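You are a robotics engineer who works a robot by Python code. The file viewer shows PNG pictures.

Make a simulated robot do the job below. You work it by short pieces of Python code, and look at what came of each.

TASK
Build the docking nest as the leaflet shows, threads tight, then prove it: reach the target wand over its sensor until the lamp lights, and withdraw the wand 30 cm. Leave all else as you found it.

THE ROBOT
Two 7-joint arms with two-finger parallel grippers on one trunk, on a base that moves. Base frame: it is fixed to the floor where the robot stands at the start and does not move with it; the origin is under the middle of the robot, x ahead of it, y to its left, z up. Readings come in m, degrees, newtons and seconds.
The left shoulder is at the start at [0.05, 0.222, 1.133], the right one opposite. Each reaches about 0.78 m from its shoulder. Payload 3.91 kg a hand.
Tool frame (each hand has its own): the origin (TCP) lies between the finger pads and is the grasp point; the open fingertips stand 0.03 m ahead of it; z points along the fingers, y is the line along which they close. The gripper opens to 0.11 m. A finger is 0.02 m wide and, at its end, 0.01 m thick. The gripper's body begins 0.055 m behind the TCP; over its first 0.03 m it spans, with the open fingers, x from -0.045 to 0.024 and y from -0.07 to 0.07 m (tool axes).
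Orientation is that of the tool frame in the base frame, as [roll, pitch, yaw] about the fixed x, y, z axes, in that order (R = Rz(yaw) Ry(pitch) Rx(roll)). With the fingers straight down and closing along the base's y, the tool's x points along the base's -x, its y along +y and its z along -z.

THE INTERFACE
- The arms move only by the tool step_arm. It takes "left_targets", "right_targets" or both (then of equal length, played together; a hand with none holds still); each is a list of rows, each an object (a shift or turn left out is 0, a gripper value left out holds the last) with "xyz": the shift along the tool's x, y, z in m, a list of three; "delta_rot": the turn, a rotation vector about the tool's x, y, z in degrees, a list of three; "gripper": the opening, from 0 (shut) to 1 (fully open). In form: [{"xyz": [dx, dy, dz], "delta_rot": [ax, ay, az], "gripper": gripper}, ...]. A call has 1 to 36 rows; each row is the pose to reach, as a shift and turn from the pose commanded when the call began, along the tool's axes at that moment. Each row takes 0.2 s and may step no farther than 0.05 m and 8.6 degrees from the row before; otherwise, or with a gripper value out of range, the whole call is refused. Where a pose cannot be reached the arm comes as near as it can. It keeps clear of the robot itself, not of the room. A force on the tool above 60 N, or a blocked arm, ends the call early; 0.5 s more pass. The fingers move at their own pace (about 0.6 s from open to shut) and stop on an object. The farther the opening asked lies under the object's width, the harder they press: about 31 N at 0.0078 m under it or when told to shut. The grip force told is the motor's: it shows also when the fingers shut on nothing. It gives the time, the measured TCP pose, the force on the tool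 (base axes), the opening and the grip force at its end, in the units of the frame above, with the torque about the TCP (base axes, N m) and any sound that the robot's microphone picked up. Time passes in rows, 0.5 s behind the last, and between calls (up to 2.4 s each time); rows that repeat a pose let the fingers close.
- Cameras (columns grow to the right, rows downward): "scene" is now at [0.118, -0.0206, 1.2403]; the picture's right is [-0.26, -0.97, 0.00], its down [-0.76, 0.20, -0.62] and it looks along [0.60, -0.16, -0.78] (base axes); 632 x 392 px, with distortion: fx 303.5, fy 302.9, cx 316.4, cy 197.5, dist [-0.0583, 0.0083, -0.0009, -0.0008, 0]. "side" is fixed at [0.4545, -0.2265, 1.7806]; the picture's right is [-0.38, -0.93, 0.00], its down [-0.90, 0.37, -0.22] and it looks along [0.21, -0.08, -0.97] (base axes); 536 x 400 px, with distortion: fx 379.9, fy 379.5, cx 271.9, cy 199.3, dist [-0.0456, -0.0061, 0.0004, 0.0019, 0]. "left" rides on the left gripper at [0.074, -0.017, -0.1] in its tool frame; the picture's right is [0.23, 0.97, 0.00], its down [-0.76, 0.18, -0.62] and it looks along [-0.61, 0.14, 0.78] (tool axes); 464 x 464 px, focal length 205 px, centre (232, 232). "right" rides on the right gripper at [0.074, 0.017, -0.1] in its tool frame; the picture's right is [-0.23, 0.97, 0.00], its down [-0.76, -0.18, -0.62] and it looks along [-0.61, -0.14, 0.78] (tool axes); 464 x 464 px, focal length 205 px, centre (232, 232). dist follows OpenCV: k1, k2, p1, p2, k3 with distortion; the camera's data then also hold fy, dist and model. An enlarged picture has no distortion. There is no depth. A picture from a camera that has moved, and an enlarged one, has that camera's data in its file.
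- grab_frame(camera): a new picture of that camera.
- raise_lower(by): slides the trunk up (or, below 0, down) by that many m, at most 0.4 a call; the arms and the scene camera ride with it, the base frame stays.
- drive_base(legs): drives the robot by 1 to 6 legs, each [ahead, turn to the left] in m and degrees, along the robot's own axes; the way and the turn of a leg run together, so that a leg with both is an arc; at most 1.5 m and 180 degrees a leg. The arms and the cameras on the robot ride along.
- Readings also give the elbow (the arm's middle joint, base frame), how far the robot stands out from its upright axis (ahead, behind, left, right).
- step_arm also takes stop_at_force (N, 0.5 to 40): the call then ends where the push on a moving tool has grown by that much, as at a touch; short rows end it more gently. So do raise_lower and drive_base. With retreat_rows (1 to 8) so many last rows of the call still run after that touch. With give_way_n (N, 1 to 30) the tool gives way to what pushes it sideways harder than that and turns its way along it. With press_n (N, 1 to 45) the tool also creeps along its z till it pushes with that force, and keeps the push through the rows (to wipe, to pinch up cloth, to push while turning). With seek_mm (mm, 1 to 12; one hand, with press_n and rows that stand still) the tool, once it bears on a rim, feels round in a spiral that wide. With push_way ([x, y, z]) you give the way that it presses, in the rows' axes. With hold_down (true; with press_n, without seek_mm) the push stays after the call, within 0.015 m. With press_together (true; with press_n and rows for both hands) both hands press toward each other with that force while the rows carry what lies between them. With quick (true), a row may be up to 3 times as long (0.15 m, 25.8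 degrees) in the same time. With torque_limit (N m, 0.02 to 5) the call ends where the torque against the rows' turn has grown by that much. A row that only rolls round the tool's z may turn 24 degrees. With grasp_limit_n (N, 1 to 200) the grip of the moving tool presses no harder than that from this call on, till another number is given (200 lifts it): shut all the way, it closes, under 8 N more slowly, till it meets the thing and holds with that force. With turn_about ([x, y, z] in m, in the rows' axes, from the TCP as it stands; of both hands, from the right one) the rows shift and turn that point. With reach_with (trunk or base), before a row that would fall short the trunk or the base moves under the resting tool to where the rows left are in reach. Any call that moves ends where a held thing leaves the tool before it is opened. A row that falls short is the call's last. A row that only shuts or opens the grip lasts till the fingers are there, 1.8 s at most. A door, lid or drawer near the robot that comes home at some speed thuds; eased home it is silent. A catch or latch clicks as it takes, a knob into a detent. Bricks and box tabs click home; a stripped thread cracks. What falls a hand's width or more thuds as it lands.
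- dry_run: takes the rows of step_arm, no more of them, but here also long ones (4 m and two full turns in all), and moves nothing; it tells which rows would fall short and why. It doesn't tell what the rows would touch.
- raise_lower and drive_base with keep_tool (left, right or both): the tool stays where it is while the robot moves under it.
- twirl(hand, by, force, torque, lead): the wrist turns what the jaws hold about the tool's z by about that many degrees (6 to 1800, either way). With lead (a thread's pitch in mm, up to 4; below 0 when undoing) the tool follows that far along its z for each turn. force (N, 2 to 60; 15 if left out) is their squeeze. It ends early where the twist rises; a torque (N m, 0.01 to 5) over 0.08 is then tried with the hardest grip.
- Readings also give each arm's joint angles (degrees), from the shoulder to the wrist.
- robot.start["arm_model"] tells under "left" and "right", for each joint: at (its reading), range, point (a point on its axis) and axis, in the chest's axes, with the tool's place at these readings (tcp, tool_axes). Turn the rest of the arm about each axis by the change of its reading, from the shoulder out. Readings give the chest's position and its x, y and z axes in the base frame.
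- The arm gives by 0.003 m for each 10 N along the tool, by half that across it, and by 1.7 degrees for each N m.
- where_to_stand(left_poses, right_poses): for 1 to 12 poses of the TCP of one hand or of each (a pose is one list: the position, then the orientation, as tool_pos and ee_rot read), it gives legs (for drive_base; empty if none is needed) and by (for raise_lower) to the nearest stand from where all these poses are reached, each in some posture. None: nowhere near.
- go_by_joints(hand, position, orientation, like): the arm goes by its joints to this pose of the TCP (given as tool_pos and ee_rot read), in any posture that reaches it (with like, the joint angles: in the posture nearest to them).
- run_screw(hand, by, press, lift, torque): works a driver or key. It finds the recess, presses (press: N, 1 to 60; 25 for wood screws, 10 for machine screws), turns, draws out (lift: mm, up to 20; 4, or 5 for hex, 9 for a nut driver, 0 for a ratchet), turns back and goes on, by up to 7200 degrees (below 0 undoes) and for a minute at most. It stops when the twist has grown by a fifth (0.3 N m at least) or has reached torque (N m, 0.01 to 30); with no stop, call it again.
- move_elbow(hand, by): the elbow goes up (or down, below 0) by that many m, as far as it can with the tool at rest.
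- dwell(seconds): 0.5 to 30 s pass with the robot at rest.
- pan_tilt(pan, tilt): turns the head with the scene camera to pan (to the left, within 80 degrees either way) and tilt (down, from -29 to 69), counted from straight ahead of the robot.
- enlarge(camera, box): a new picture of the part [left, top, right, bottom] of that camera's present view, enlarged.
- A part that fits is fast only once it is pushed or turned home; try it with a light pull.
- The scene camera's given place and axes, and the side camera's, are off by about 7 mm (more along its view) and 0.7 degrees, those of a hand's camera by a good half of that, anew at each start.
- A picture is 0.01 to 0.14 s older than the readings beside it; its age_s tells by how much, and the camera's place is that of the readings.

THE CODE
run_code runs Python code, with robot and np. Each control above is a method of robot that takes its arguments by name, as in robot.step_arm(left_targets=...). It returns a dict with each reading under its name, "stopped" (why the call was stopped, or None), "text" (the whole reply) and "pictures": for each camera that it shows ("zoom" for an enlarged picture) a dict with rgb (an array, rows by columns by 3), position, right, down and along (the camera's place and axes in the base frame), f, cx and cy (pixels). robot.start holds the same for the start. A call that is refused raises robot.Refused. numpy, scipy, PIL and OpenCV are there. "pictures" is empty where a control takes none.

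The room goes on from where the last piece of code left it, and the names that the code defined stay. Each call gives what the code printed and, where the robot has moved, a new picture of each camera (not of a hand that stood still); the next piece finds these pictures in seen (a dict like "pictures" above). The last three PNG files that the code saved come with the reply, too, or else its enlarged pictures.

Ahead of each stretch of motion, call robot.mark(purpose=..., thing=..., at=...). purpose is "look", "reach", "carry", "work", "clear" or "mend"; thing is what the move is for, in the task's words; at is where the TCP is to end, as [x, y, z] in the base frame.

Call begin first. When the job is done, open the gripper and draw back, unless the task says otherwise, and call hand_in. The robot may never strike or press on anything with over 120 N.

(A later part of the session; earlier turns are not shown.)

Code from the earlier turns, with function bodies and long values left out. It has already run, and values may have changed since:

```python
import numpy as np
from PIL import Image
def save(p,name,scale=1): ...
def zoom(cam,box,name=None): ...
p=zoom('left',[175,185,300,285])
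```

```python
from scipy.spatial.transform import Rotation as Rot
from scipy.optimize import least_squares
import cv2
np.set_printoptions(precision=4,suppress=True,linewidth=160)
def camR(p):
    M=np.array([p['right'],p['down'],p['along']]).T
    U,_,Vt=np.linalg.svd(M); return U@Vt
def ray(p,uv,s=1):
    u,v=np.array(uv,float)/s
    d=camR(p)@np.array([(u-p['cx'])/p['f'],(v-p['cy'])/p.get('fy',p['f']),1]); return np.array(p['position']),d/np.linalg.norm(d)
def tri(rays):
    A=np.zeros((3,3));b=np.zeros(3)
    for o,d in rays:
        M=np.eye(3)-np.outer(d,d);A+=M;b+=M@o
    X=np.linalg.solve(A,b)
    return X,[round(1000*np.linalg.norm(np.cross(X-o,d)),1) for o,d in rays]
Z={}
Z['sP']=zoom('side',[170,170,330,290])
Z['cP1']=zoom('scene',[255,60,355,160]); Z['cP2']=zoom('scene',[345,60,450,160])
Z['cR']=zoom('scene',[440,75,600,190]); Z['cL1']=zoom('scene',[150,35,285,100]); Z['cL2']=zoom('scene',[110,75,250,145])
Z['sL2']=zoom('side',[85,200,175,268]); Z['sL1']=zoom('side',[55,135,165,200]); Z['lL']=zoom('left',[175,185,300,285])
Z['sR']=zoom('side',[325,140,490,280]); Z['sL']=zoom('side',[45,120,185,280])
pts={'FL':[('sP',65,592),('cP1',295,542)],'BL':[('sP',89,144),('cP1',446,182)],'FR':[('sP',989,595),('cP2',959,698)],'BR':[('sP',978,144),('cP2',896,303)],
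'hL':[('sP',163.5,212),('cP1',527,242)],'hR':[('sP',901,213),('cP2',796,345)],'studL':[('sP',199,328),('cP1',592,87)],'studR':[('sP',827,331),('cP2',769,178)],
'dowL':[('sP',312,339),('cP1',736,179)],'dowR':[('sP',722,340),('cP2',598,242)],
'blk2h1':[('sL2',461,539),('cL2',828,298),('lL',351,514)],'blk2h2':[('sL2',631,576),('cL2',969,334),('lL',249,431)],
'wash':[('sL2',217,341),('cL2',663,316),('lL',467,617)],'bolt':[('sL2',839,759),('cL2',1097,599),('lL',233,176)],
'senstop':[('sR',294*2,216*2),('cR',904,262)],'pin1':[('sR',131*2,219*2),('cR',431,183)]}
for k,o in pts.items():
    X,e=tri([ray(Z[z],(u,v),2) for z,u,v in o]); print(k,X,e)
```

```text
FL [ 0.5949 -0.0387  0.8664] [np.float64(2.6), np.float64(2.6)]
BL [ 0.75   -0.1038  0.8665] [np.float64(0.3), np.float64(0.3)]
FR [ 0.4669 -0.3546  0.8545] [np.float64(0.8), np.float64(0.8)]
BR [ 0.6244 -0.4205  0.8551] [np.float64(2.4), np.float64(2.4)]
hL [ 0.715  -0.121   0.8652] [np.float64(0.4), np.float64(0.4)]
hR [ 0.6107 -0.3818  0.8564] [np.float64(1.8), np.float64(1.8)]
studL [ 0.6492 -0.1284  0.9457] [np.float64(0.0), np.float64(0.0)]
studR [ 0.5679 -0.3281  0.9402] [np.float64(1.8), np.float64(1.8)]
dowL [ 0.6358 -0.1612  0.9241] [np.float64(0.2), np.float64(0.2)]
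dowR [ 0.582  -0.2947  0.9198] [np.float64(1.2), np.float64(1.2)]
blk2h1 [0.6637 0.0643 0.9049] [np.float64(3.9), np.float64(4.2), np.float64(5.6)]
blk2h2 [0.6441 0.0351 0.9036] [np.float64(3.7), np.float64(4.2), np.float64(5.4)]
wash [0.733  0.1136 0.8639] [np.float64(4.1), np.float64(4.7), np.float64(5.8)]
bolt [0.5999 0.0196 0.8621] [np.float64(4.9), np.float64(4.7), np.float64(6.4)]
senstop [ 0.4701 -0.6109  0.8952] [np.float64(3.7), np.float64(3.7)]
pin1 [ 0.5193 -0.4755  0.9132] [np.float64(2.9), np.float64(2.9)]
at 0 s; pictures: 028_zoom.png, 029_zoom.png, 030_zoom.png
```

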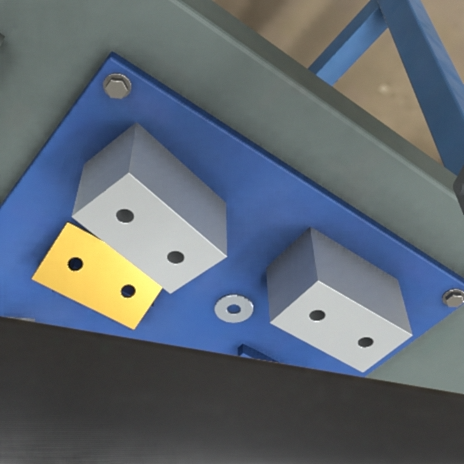

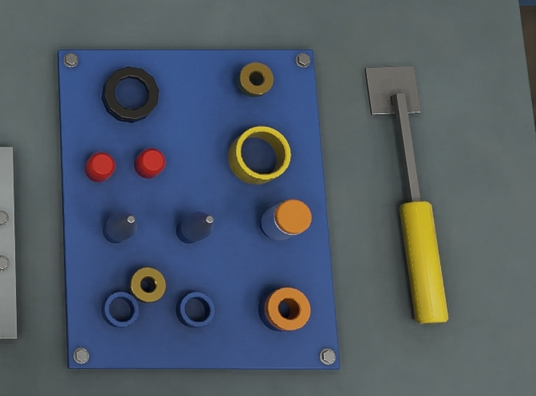

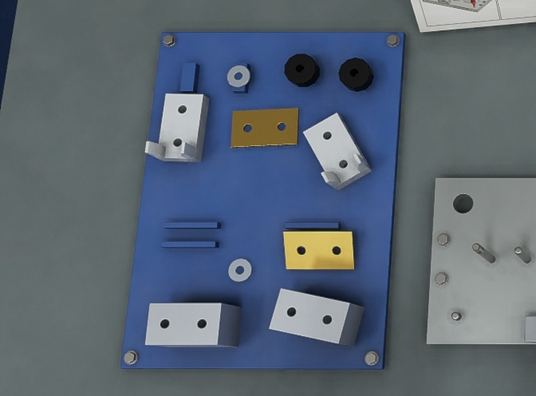

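```python
import os,time,pickle
print(os.getcwd())
SIZE={'scene':(632,392),'side':(536,400),'left':(464,464),'right':(464,464)}
def mosaic(cam,box,mag=6):
    W,H=SIZE[cam]; tw,th=W/mag,H/mag
    l,t,r,b=box
    nx=max(1,int(np.ceil((r-l-tw)/(tw*0.85)))+1); ny=max(1,int(np.ceil((b-t-th)/(th*0.85)))+1)
    xs=np.linspace(l,r-tw,nx) if nx>1 else [(l+r-tw)/2]; ys=np.linspace(t,b-th,ny) if ny>1 else [(t+b-th)/2]
    tiles=[]
    for y in ys:
        for x in xs:
            x=float(np.clip(x,0,W-tw)); y=float(np.clip(y,0,H-th))
            tiles.append(robot.enlarge(camera=cam,box=[int(round(x)),int(round(y)),int(round(x+tw)),int(round(y+th))])['pictures']['zoom'])
    f=float(np.median([p['f'] for p in tiles]))
    x0=min(-p['cx']/p['f'] for p in tiles); x1=max((p['rgb'].shape[1]-p['cx'])/p['f'] for p in tiles)
    y0=min(-p['cy']/p['f'] for p in tiles); y1=max((p['rgb'].shape[0]-p['cy'])/p['f'] for p in tiles)
    cx,cy=-x0*f,-y0*f; w,h=int((x1-x0)*f),int((y1-y0)*f)
    acc=np.zeros((h,w,3),np.float32); wt=np.zeros((h,w),np.float32)
    for p in tiles:
        s=f/p['f']; im=np.asarray(p['rgb'],np.float32); hh,ww=im.shape[:2]
        # continuous coords: pixel i spans [i,i+1]
        M=np.array([[s,0,cx+s*(0.5-p['cx'])-0.5],[0,s,cy+s*(0.5-p['cy'])-0.5]])
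        wx=np.minimum(np.arange(ww)+.01,ww-1-np.arange(ww)+.01); wy=np.minimum(np.arange(hh)+.01,hh-1-np.arange(hh)+.01)
        wgt=np.minimum(np.minimum(wx[None,:],wy[:,None]),15).astype(np.float32)**2
        wi=cv2.warpAffine(im,M,(w,h),flags=cv2.INTER_CUBIC,borderMode=cv2.BORDER_REPLICATE); wg=cv2.warpAffine(wgt,M,(w,h),flags=cv2.INTER_LINEAR)
        acc+=wi*wg[...,None]; wt+=wg
    out={k:v for k,v in tiles[0].items() if k!='rgb'}
    out.update(rgb=np.clip(acc/np.maximum(wt,1e-9)[...,None],0,255).astype(np.uint8),f=f,cx=cx,cy=cy,cam=cam)
    return out
t0=time.time()
V={}
V['side0']=mosaic('side',[45,120,490,295]); print(V['side0']['rgb'].shape,time.time()-t0)
V['scene0']=mosaic('scene',[100,35,632,200]); print(V['scene0']['rgb'].shape,time.time()-t0)
V['left0']=mosaic('left',[0,60,400,300]); print(V['left0']['rgb'].shape,time.time()-t0)
V['right0']=mosaic('right',[0,140,464,320]); print(V['right0']['rgb'].shape,time.time()-t0)
for k in ['left0','right0','scene0']:
    im=Image.fromarray(V[k]['rgb']); im.resize((im.width//2,im.height//2),Image.LANCZOS).save(k+'.png')
```

```text
/workdir/runs/start0
(1047, 2653, 3) 22.535659074783325
(1025, 3214, 3) 48.15028142929077
(1436, 2398, 3) 78.61622786521912
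(1076, 2760, 3) 103.39588975906372
at 0 s; pictures: left0.png, right0.png, scene0.png
```

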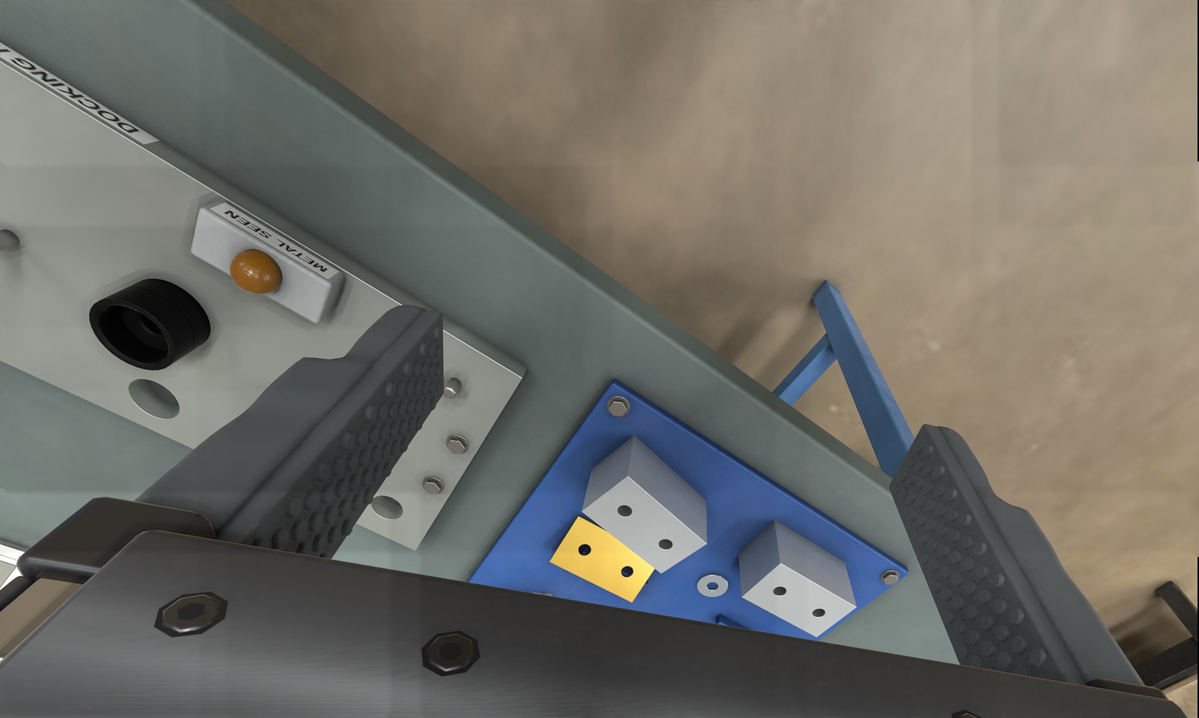

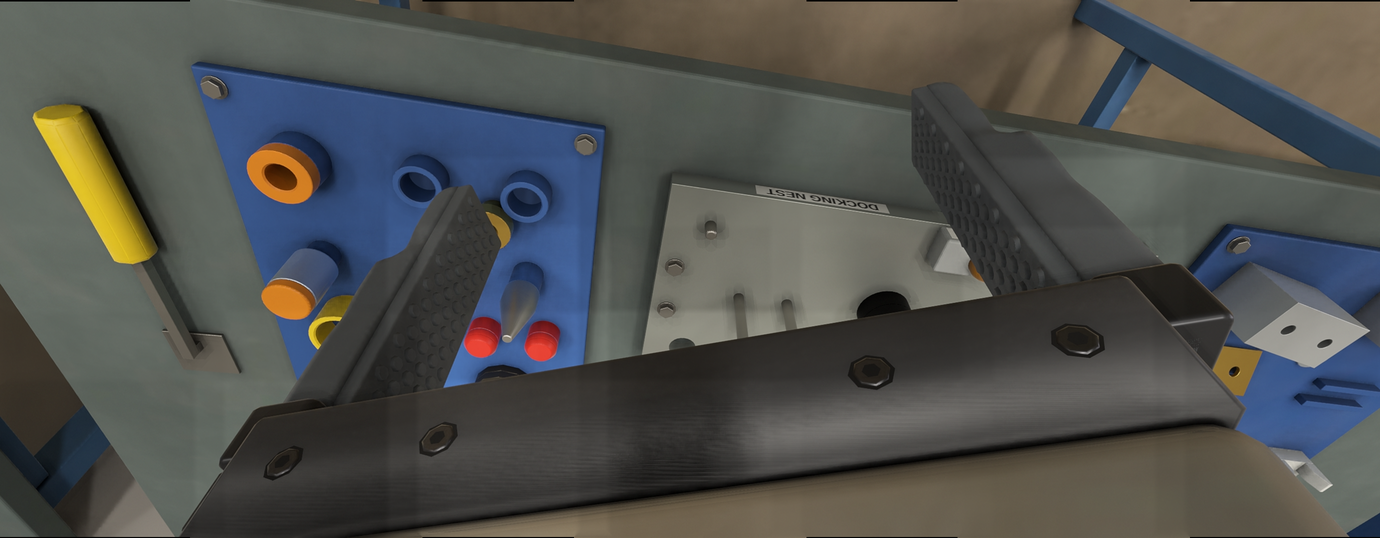

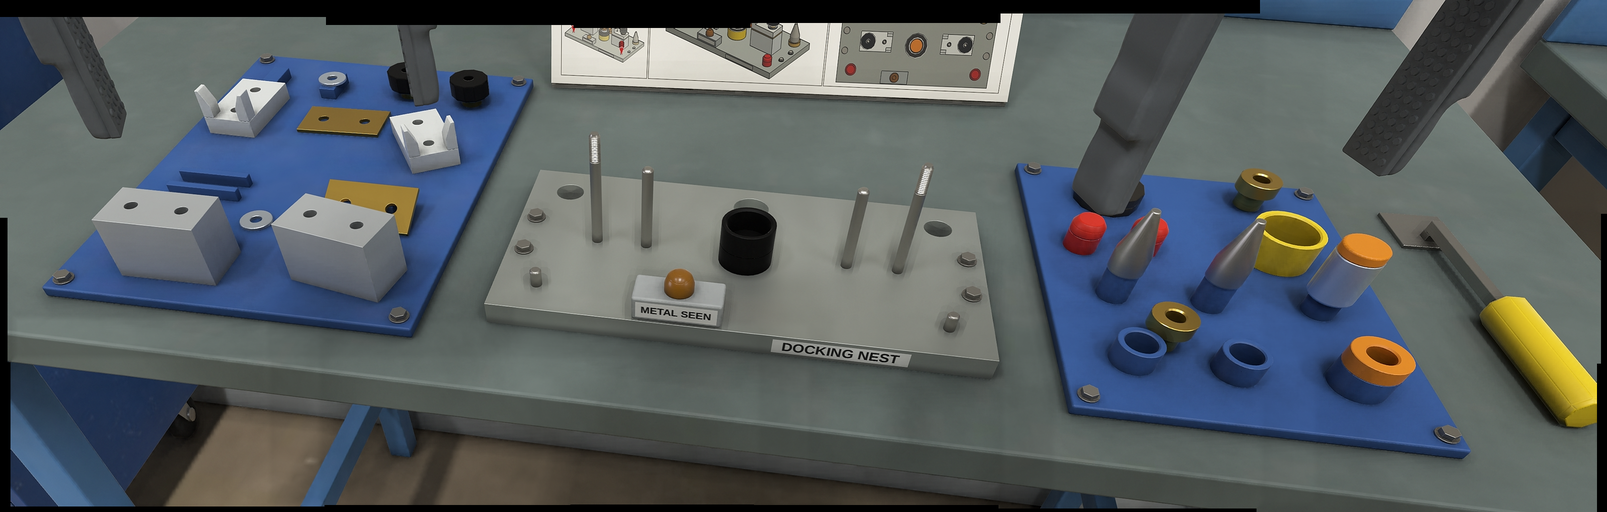

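```python
for k,c in dict(sP='side',cP1='scene',cP2='scene',cR='scene',cL1='scene',cL2='scene',sL2='side',sL1='side',lL='left',sR='side',sL='side').items():
    Z[k]['cam']=c; V[k]=Z[k]
CAL={c:np.zeros(6) for c in SIZE}
def pose(v,cal=None):
    c=(CAL if cal is None else cal)[v['cam']]
    if '_R' not in v: v['_R']=camR(v)
    R=v['_R']; P=np.array(v['position'])
    R2=R@Rot.from_rotvec(c[3:]).as_matrix(); P2=P+R@c[:3]
    d=v.get('dpose') if cal is None else cal.get(id(v))
    if d is not None:
        P2=P2+d[:3]; R2=Rot.from_rotvec(d[3:]).as_matrix()@R2
    return P2,R2
def proj(v,X,cal=None):
    P,R=pose(v,cal); Y=(np.asarray(X,float)-P)@R
    return np.stack([v['f']*Y[...,0]/Y[...,2]+v['cx'],v['f']*Y[...,1]/Y[...,2]+v['cy']],-1)
def vray(v,uv,cal=None):
    P,R=pose(v,cal); uv=np.asarray(uv,float)
    d=np.stack([(uv[...,0]-v['cx'])/v['f'],(uv[...,1]-v['cy'])/v['f'],np.ones(uv.shape[:-1])],-1)@R.T
    return P,d/np.linalg.norm(d,axis=-1,keepdims=True)
def onz(v,uv,z,cal=None):
    P,d=vray(v,uv,cal); return P+d*((z-P[2])/d[...,2:3])
OB=[]
def add(view,s,**kw):
    for k,(u,v) in kw.items(): OB.append((view,k,u/s,v/s))
add('sP',2,FL=(65,592),BL=(89,144),FR=(989,595),BR=(978,144),hL=(163.5,212),hM=(532,207),hR=(901,213),studL=(199,328),studR=(827,331),dowL=(312,339),dowR=(722,340),pbLB=(110,310),pbLF=(104,414),pbRB=(951,311),pbRF=(953,416),pegL=(144,517),pegR=(907,519),sock=(525,364))
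add('cP1',2,FL=(295,542),BL=(446,182),hL=(527,242),studL=(592,87),dowL=(736,179),pbLB=(434,294),pbLF=(400,379),pegL=(432,451),sock=(1009,327),tLFR=(63,563))
add('cP2',2,FR=(959,698),BR=(896,303),hR=(796,345),studR=(769,178),dowR=(598,242),pbRB=(877,418),pbRF=(889,511),pegR=(836,577),sock=(294,332),tRBL=(1051,178))
add('sL2',2,b2h1=(461,539),b2h2=(631,576),w1=(217,341),tLFR=(839,759),b1h2=(36,596),sAh1=(508,247),sAh2=(675,248))
add('cL2',2,b2h1=(828,298),b2h2=(969,334),w1=(663,316),tLFR=(1097,599),b1h2=(436,290),b1h1=(283,274),tLFL=(72,482),sAh2=(1074,283))
add('lL',2,b2h1=(351,514),b2h2=(249,431),w1=(467,617),tLFR=(233,176),b1h2=(634,630),b1h1=(731,684),tLFL=(908,597),sAh2=(150,527),sAh1=(256,581))
add('sL1',2,tLBL=(192,94),w2=(464,233),k1=(703,204),k2=(914,220),r1h1=(246,363),r1h2=(228,491),r2h1=(810,465),r2h2=(872,575),sBh1=(501,436),sBh2=(632,429))
add('cL1',2,tLBL=(351,182),tLBR=(1156,253),w2=(561,252),k2=(996,253),r1h1=(316,290),r2h1=(833,394),r2h2=(868,460),sBh1=(534,382),sBh2=(664,391),w1=(318,705))
add('sL',1,tLBR=(392,40),tLFL=(130,357),b1h1=(164,324))
add('sR',1,sens=(294,216),pin1=(131,219),pin2=(209.5,219),tRBL=(71,61),tRBR=(304,61),tRFL=(81,356),tRFR=(328,356),ob=(289,309),bb1=(148,284),bb2=(256,78),cup1=(121.5,309),cup2=(196.5,309),yel=(263,153),cap1=(100,165),cap2=(150,162),nut=(130,93))
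add('cR',2,sens=(904,262),pin1=(431,183),pin2=(666,206),tRBL=(155,80),tRBR=(766,137),tRFL=(282,583),tRFR=(1092,675),ob=(940,507),bb1=(476,418),bb2=(668,109),cup1=(398,479),cup2=(637,503),yel=(738,226),cap1=(281,208))
add('left0',.5,FL=(525,373),BL=(415,549),hL=(387,507),hM=(153,398),pbLF=(457,445),pbLB=(433,486),sock=(132,331))
add('right0',.5,FR=(671,183),tRFL=(585,146),tRFR=(212,90),ob=(280,174),sens=(286,299),cup1=(524,203),cup2=(418,184),pin1=(507,339),pbRF=(673,268),pbRB=(665,310),tLFR=(1240,246),b2h2=(1289,330),b2h1=(1324,344))
names=sorted({o[1] for o in OB}); 
names=[n for n in names if len({V[o[0]]['cam'] for o in OB if o[1]==n})>1]
X0=np.array([tri([vray(V[o[0]],o[2:]) for o in OB if o[1]==n])[0] for n in names])
cams=['scene','side','left','right']; SIG={'scene':[.005]*3+[.009]*3,'side':[.005]*3+[.009]*3,'left':[.003]*3+[.005]*3,'right':[.003]*3+[.005]*3}
level=[['FL','BL','FR','BR','hL','hM','hR'],['tLFL','tLFR','tLBL','tLBR','tRFL','tRFR','tRBL','tRBR'],['b1h1','b1h2','b2h1','b2h2'],['studL','studR'],['dowL','dowR'],['pbLB','pbLF','pbRB','pbRF']]
def res(x):
    cal={c:x[6*i:6*i+6] for i,c in enumerate(cams)}; X=dict(zip(names,x[24:].reshape(-1,3))); r=[]
    for vw,n,u,v in OB:
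        if n in X: r+=list((proj(V[vw],X[n],cal)-(u,v))/(V[vw]['f']/1500))
    for c in cams: r+=list(cal[c]/SIG[c])
    for g in level:
        z=np.array([X[n][2] for n in g]); r+=list((z-z.mean())/0.0002)
    return np.array(r)
s=least_squares(res,np.r_[np.zeros(24),X0.ravel()],loss='soft_l1',x_scale=0.001)
for i,c in enumerate(cams): CAL[c]=s.x[6*i:6*i+6]; print(c,CAL[c][:3]*1000,np.degrees(CAL[c][3:]))
PX=dict(zip(names,s.x[24:].reshape(-1,3))); print(np.sqrt(np.mean(s.fun**2)),np.abs(s.fun).max())
P0=np.mean([PX[k] for k in ['FL','BL','FR','BR']],0); d=PX['FL']-PX['FR']+PX['BL']-PX['BR']; PSI=np.arctan2(-d[0],d[1]); print(P0,np.degrees(PSI))
def RN(): return Rot.from_euler('z',PSI).as_matrix()
def toN(X): return (np.asarray(X)-P0)@RN()*1000
def toW(n): return np.asarray(n,float)/1000@RN().T+P0
for n in names: print(n,toN(PX[n]).round(1))
```

```text
scene [-3.6659  5.065   2.1185] [ 0.1623  0.4259 -0.7662]
side [ 5.4075  0.3652 -1.1051] [-0.7912 -0.3861  0.9843]
left [-3.0024 -0.2251  2.9189] [-0.3273  0.328  -0.5171]
right [ 1.8755  1.0014 -7.697 ] [-0.0327  0.0752  0.2241]
0.8331308127486586 4.333115913664389
[ 0.5977 -0.2215  0.8668] -22.90309908957333
BL [ 84.7 167.9   0. ]
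BR [  83.6 -168.4   -0. ]
FL [-84.7 168.2  -0. ]
FR [ -83.6 -167.7    0. ]
b1h1 [-66.1 410.8  37.6]
b1h2 [-66.  375.   37.6]
b2h1 [-54.4 290.1  37.6]
b2h2 [-62.1 255.3  37.7]
bb1 [ -39.5 -278.8   15.2]
bb2 [ 142.5 -383.4   15.2]
cap1 [  64.7 -243.5   12. ]
cup1 [ -59.2 -256.5    7.7]
cup2 [ -61.9 -320.1    8.5]
dowL [ 1.  71.3 59.1]
dowR [  0.4 -71.   59.1]
hL [ 58.7 138.6  -0. ]
hM [60.7 -0.2  0. ]
hR [  57.4 -138.8   -0. ]
k2 [194.5 254.8  14. ]
ob [ -61.1 -395.4   17.1]
pbLB [ 20.4 156.6   3.8]
pbLF [-18.5 156.6   3.8]
pbRB [  19.6 -156.5    3.8]
pbRF [ -19.5 -156.4    3.8]
pegL [-56.8 138.4  12.3]
pegR [ -57.6 -137.8   11.2]
pin1 [   9.6 -256.5   59.4]
pin2 [   9.5 -321.6   57.4]
r1h1 [157.7 434.4   6.2]
r2h1 [129.  281.    5.9]
r2h2 [ 98.9 262.3   6. ]
sAh1 [ 10.3 299.6   2.5]
sAh2 [  9.9 263.7   3. ]
sBh1 [140.3 369.3  -4.7]
sBh2 [142.3 334.   -5. ]
sens [  14.  -396.2   43.5]
sock [-4.9 -0.4 29.4]
studL [  1.6 106.8  79.4]
studR [   0.4 -106.7   79.4]
tLBL [237.9 462.8  -3.1]
tLBR [237.  222.5  -3.1]
tLFL [-96.5 463.8  -3.1]
tLFR [-96.5 223.7  -3.1]
tRBL [ 164.9 -223.1   -3.1]
tRBR [ 164.  -433.1   -3.1]
tRFL [ -98.3 -222.4   -3. ]
tRFR [ -98.5 -433.1   -3.1]
w1 [ -8.8 363.6  -5.5]
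w2 [195.  380.6   3.5]
yel [  74.3 -385.2   15. ]
at 0 s; pictures: none, as the robot has not moved
```

```python
p=zoom('side',[150,290,400,400]);save(p,'a.png',2)
p=zoom('scene',[250,280,632,392]);save(p,'b.png',2)
p=zoom('right',[200,0,380,100]);save(p,'c.png',1)
AM=robot.start['arm_model']
def fk(hand,q,full=False):
    m=AM[hand]; R=np.eye(3); t=np.zeros(3); pts=[]; axs=[]
    for i in range(7):
        p=np.array(m['point'][i]); a=np.array(m['axis'][i]); a=a/np.linalg.norm(a)
        pts.append(R@p+t); axs.append(R@a)
        Ri=Rot.from_rotvec(a*np.radians(q[i]-m['at'][i])).as_matrix()
        t=R@(p-Ri@p)+t; R=R@Ri
    T=np.array(m['tool_axes']).T; U,_,Vt=np.linalg.svd(T); T=U@Vt
    out=(R@np.array(m['tcp'])+t,R@T)
    return out+(np.array(pts),np.array(axs)) if full else out
def ik(hand,p,R,q0,n=150):
    rg=np.array(AM[hand]['range']); q=np.array(q0,float)
    for it in range(n):
        pp,RR,pts,axs=fk(hand,q,True)
        e=np.r_[p-pp,0.3*Rot.from_matrix(R@RR.T).as_rotvec()]
        if np.linalg.norm(e)<2e-4: return q,0.
        J=np.vstack([np.cross(axs,pp-pts).T,0.3*axs.T])
        free=np.ones(7,bool)
        for k in range(3):
            Jf=J*free; dq=np.degrees(Jf.T@np.linalg.solve(Jf@Jf.T+4e-4*np.eye(6),e))
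            bad=((q+dq<rg[:,0]+2)|(q+dq>rg[:,1]-2))&free
            if not bad.any(): break
            free&=~bad
        dq*=min(1,12/max(1e-9,np.abs(dq).max())); q=np.clip(q+dq,rg[:,0]+2,rg[:,1]-2)
    return q,np.linalg.norm(e)
def Rdown(yaw):  # yaw: 0 = fingers close along base y, camera on the robot's side
    return Rot.from_euler('z',yaw,degrees=True).as_matrix()@np.diag([-1.,1,-1])
def posel(n,yawN):
    return list(toW(n))+list(Rot.from_matrix(Rdown(yawN+np.degrees(PSI))).as_euler('xyz',degrees=True))
L=[posel(n,y) for n,y in [([195,381,30],0),([195,255,30],0),([140,434,30],0),([-66,393,50],-90),([0,-107,130],0),([0,-89,110],-90),([0,89,110],-90)]]
Rr=[posel(n,y) for n,y in [([143,-383,40],0),([58,139,60],0),([-57,138,40],0),([-30,-510,20],0),([0,0,80],0),([-60,-395,40],0)]]
print(robot.where_to_stand(left_poses=L,right_poses=Rr)['text'])
print(toN([0,0,0]))
```

```text
legs: [[0.0, -14.0], [0.3092, 0.0], [0.0, -16.0]]
by: 0.0
[-636.7632  -28.5186 -866.773 ]
at 0 s; pictures: scene, side, a.png, b.png, c.png
```

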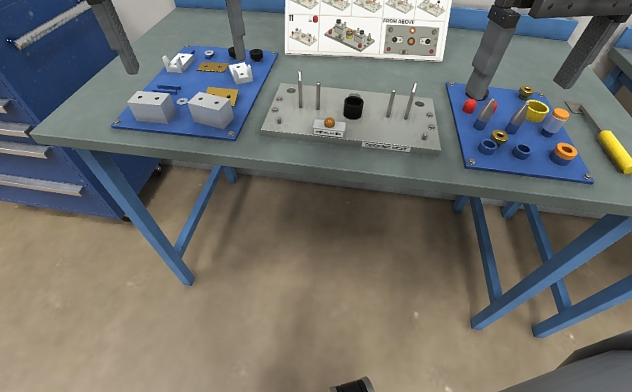

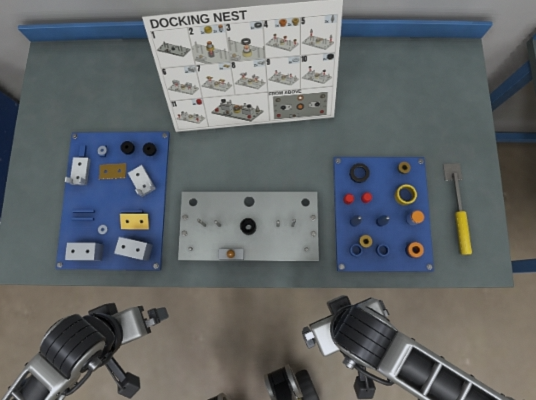

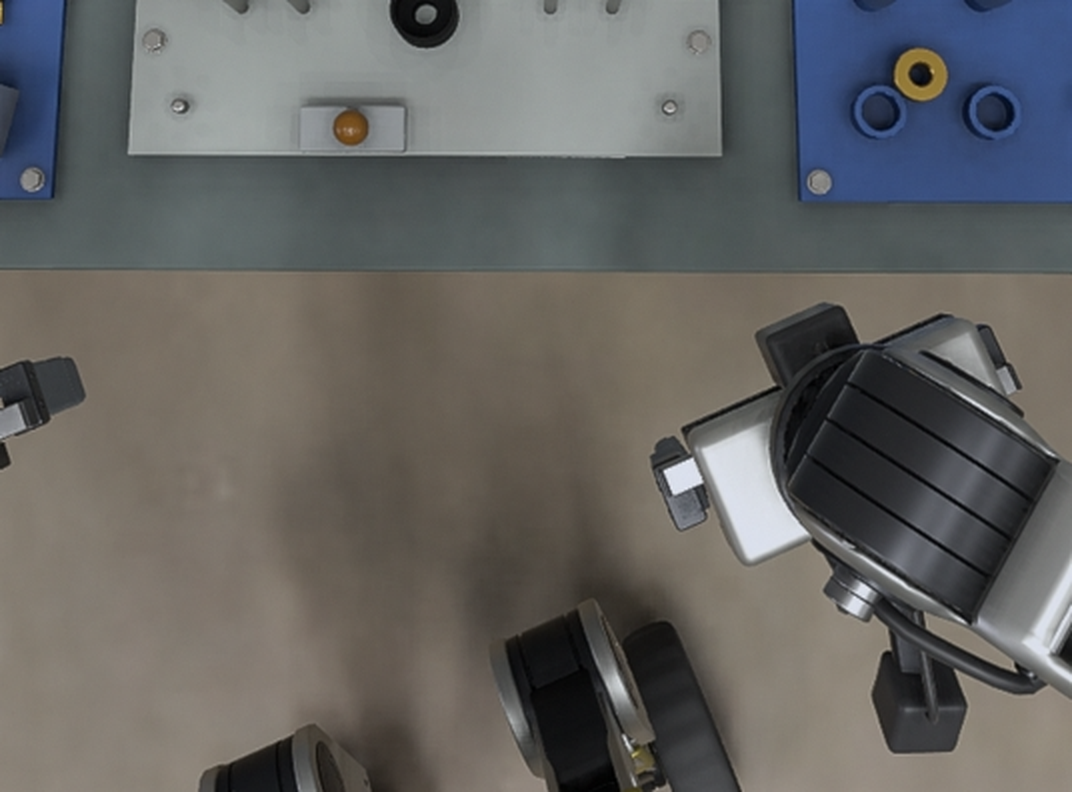

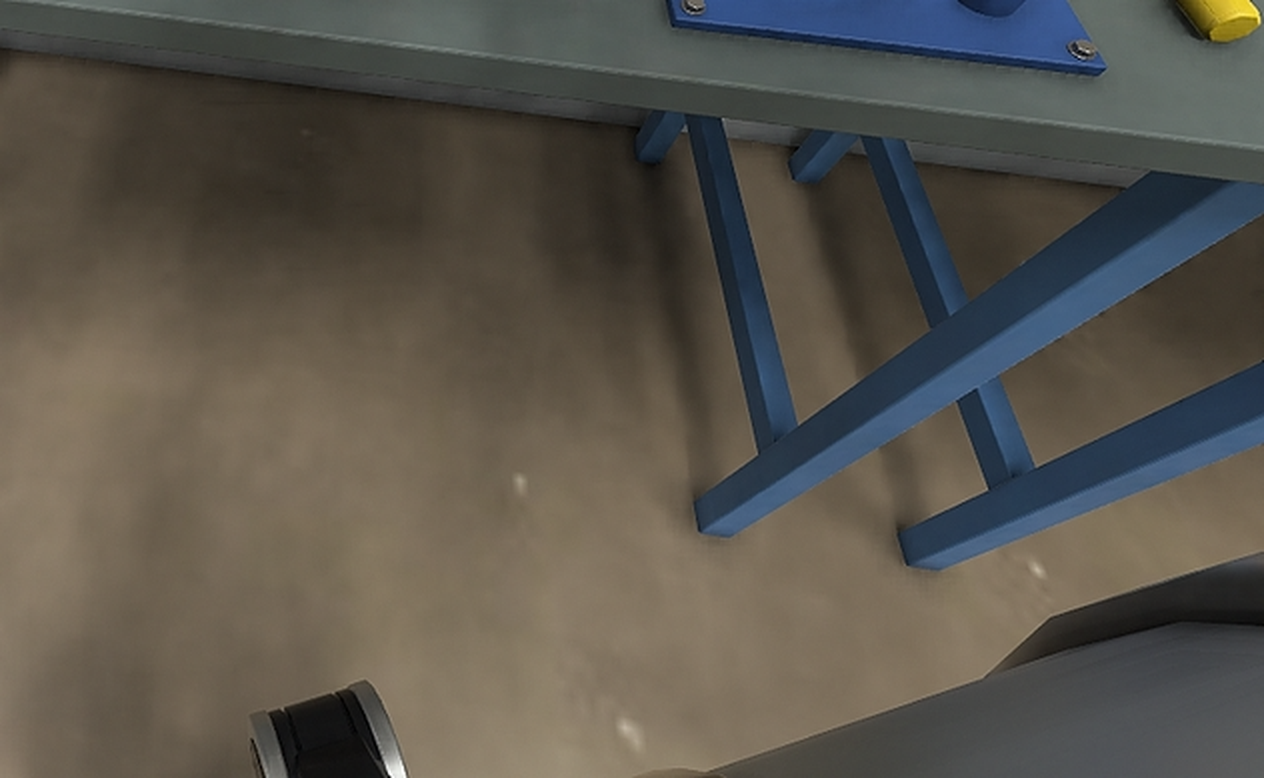

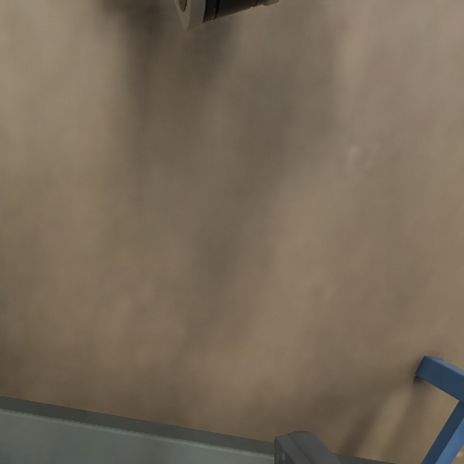

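```python
S=dict(robot.start)
LOG=[]
def upd(r,show=True):
    for k,v in r.items():
        if k not in('pictures',): S[k]=v
    LOG.append({k:v for k,v in r.items() if k!='pictures'})
    if show: print(r['text'])
    return r
robot.mark(purpose='reach',thing='yellow sleeve of the docking nest',at=[float(x) for x in toW([-16,-282,226])])
r=upd(robot.drive_base(legs=[[0.28,-22.9]]))
r=upd(robot.pan_tilt(pan=-4,tilt=54))
print(toN(S['chest position']),toN(S['left_tool_pos']),toN(S['right_tool_pos']))
```

```text
clock: 2.3
left_tool_pos: [0.7346, -0.2023, 1.0917]
left_ee_rot: [-180.0, 0.0, 157.3]
left_force: [0.3, 0.0, -0.1]
left_moment: [-0.01, -0.03, -0.02]
left_finger_gap: 0.1101
left_gripper_force: 0.1
left_joint angles: [112.6, 15.0, -95.1, 74.8, -69.2, 96.5, -120.0]
left_elbow: [0.6802, 0.0824, 1.2445]
right_tool_pos: [0.4762, -0.4754, 1.0931]
right_ee_rot: [180.0, -0.1, 157.3]
right_force: [0.4, 0.4, 0.7]
right_moment: [0.0, 0.01, 0.02]
right_finger_gap: 0.1102
right_gripper_force: 0.1
right_joint angles: [-11.0, 125.9, 23.5, 115.8, -54.3, 82.9, -145.4]
right_elbow: [0.1911, -0.5182, 1.3061]
trunk travel left (down, up): [-0.375, 0.107]
robot x, y, heading: [0.2738, -0.0558, -22.6]
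stands out: [0.527, 0.293, 0.344, 0.533]
chest position: [0.2744, -0.0552, 1.1324]
chest axes: [[0.922, -0.3872, -0.0002], [0.3872, 0.922, 0.0001], [0.0001, -0.0001, 1.0]]
head pan, tilt: [-14.8, 51.4]
clock: 3.4
left_tool_pos: [0.735, -0.2024, 1.0918]
left_ee_rot: [-180.0, 0.0, 157.3]
left_force: [-0.2, 0.3, -0.3]
left_moment: [0.03, -0.01, 0.0]
left_finger_gap: 0.1101
left_gripper_force: 0.1
left_joint angles: [112.6, 15.0, -95.1, 74.8, -69.2, 96.5, -120.0]
left_elbow: [0.6772, 0.0759, 1.2423]
right_tool_pos: [0.4765, -0.4755, 1.0933]
right_ee_rot: [180.0, -0.1, 157.3]
right_force: [-0.3, -0.7, -0.4]
right_moment: [0.05, 0.03, 0.01]
right_finger_gap: 0.1102
right_gripper_force: 0.1
right_joint angles: [-11.0, 125.9, 23.5, 115.8, -54.3, 82.9, -145.4]
right_elbow: [0.1911, -0.5182, 1.3061]
trunk travel left (down, up): [-0.375, 0.107]
robot x, y, heading: [0.2743, -0.056, -22.6]
stands out: [0.527, 0.293, 0.344, 0.533]
chest position: [0.2747, -0.0553, 1.1324]
chest axes: [[0.9219, -0.3875, 0.0], [0.3875, 0.9219, 0.0], [0.0, 0.0, 1.0]]
head pan, tilt: [-3.9, 54.1]
[-362.198   27.447  265.627] [119.0614  71.0804 225.027 ] [ -12.7762 -281.091   226.527 ]
at 3 s; pictures: scene, right, left, side
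```

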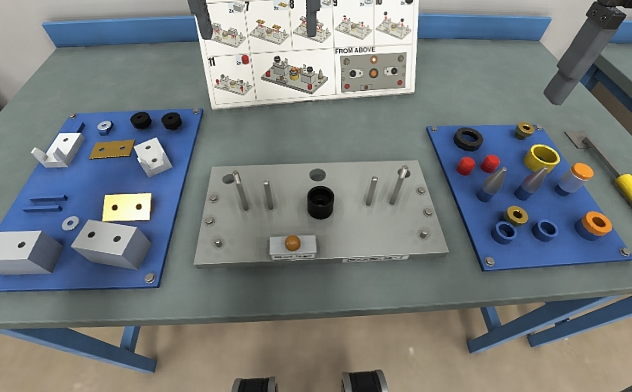

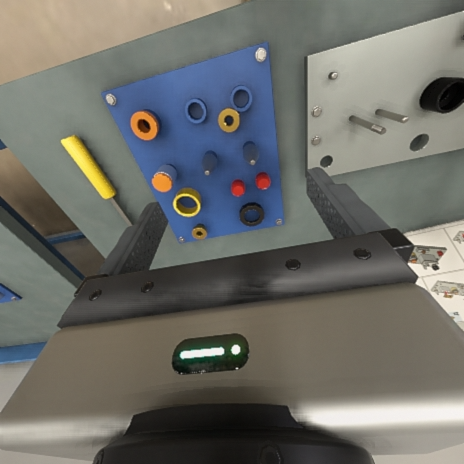

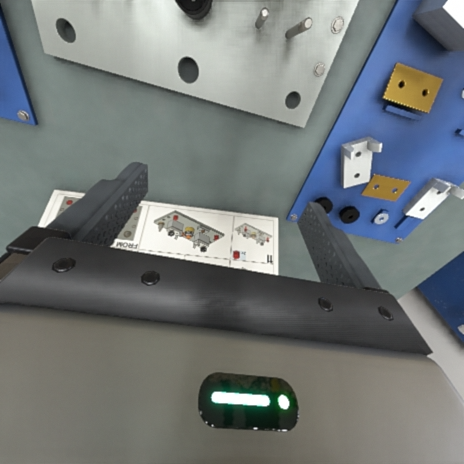

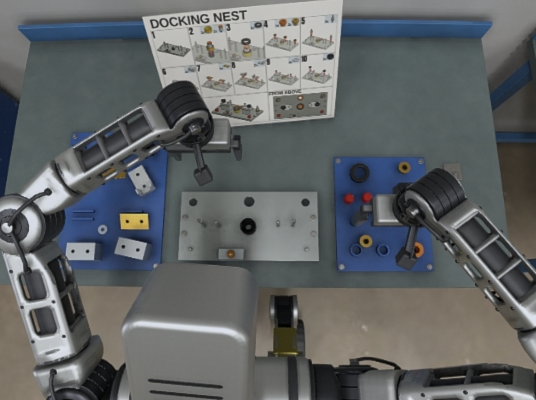

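```python
V['scene1']=mosaic('scene',[0,95,632,300])
V['left1']=mosaic('left',[20,0,464,255])
V['right1']=mosaic('right',[50,30,464,250])
for k in ['left1','right1','scene1']:
    im=Image.fromarray(V[k]['rgb']); im.resize((im.width//2,im.height//2),Image.LANCZOS).save(k+'.png')
    print({a:b for a,b in V[k].items() if a!='rgb'})
```

```text
{'position': array([ 0.6593, -0.1893,  1.1938]), 'right': array([0.166 , 0.9861, 0.0004]), 'down': array([ 0.7707, -0.13  ,  0.6237]), 'along': array([ 0.6151, -0.1032, -0.7816]), 'f': 1218.2, 'cx': 1264.1, 'cy': 1380.1, 'age_s': 0.043, 'cam': 'left'}
{'position': array([ 0.4148, -0.4296,  1.1936]), 'right': array([0.5864, 0.8101, 0.0009]), 'down': array([ 0.6325, -0.4585,  0.6242]), 'along': array([ 0.506 , -0.3654, -0.7813]), 'f': 1234.1, 'cx': 1096.7, 'cy': 1220.3224922016086, 'age_s': 0.032, 'cam': 'right'}
{'position': array([ 0.3816, -0.1056,  1.2367]), 'right': array([-0.45 , -0.893,  0.   ]), 'down': array([-0.7231,  0.3644, -0.5868]), 'along': array([ 0.524 , -0.2641, -0.8097]), 'f': 1715.85, 'cx': 1906.667037987358, 'cy': 629.0728296529968, 'age_s': 0.03, 'cam': 'scene'}
at 3 s; pictures: left1.png, right1.png, scene1.png
```

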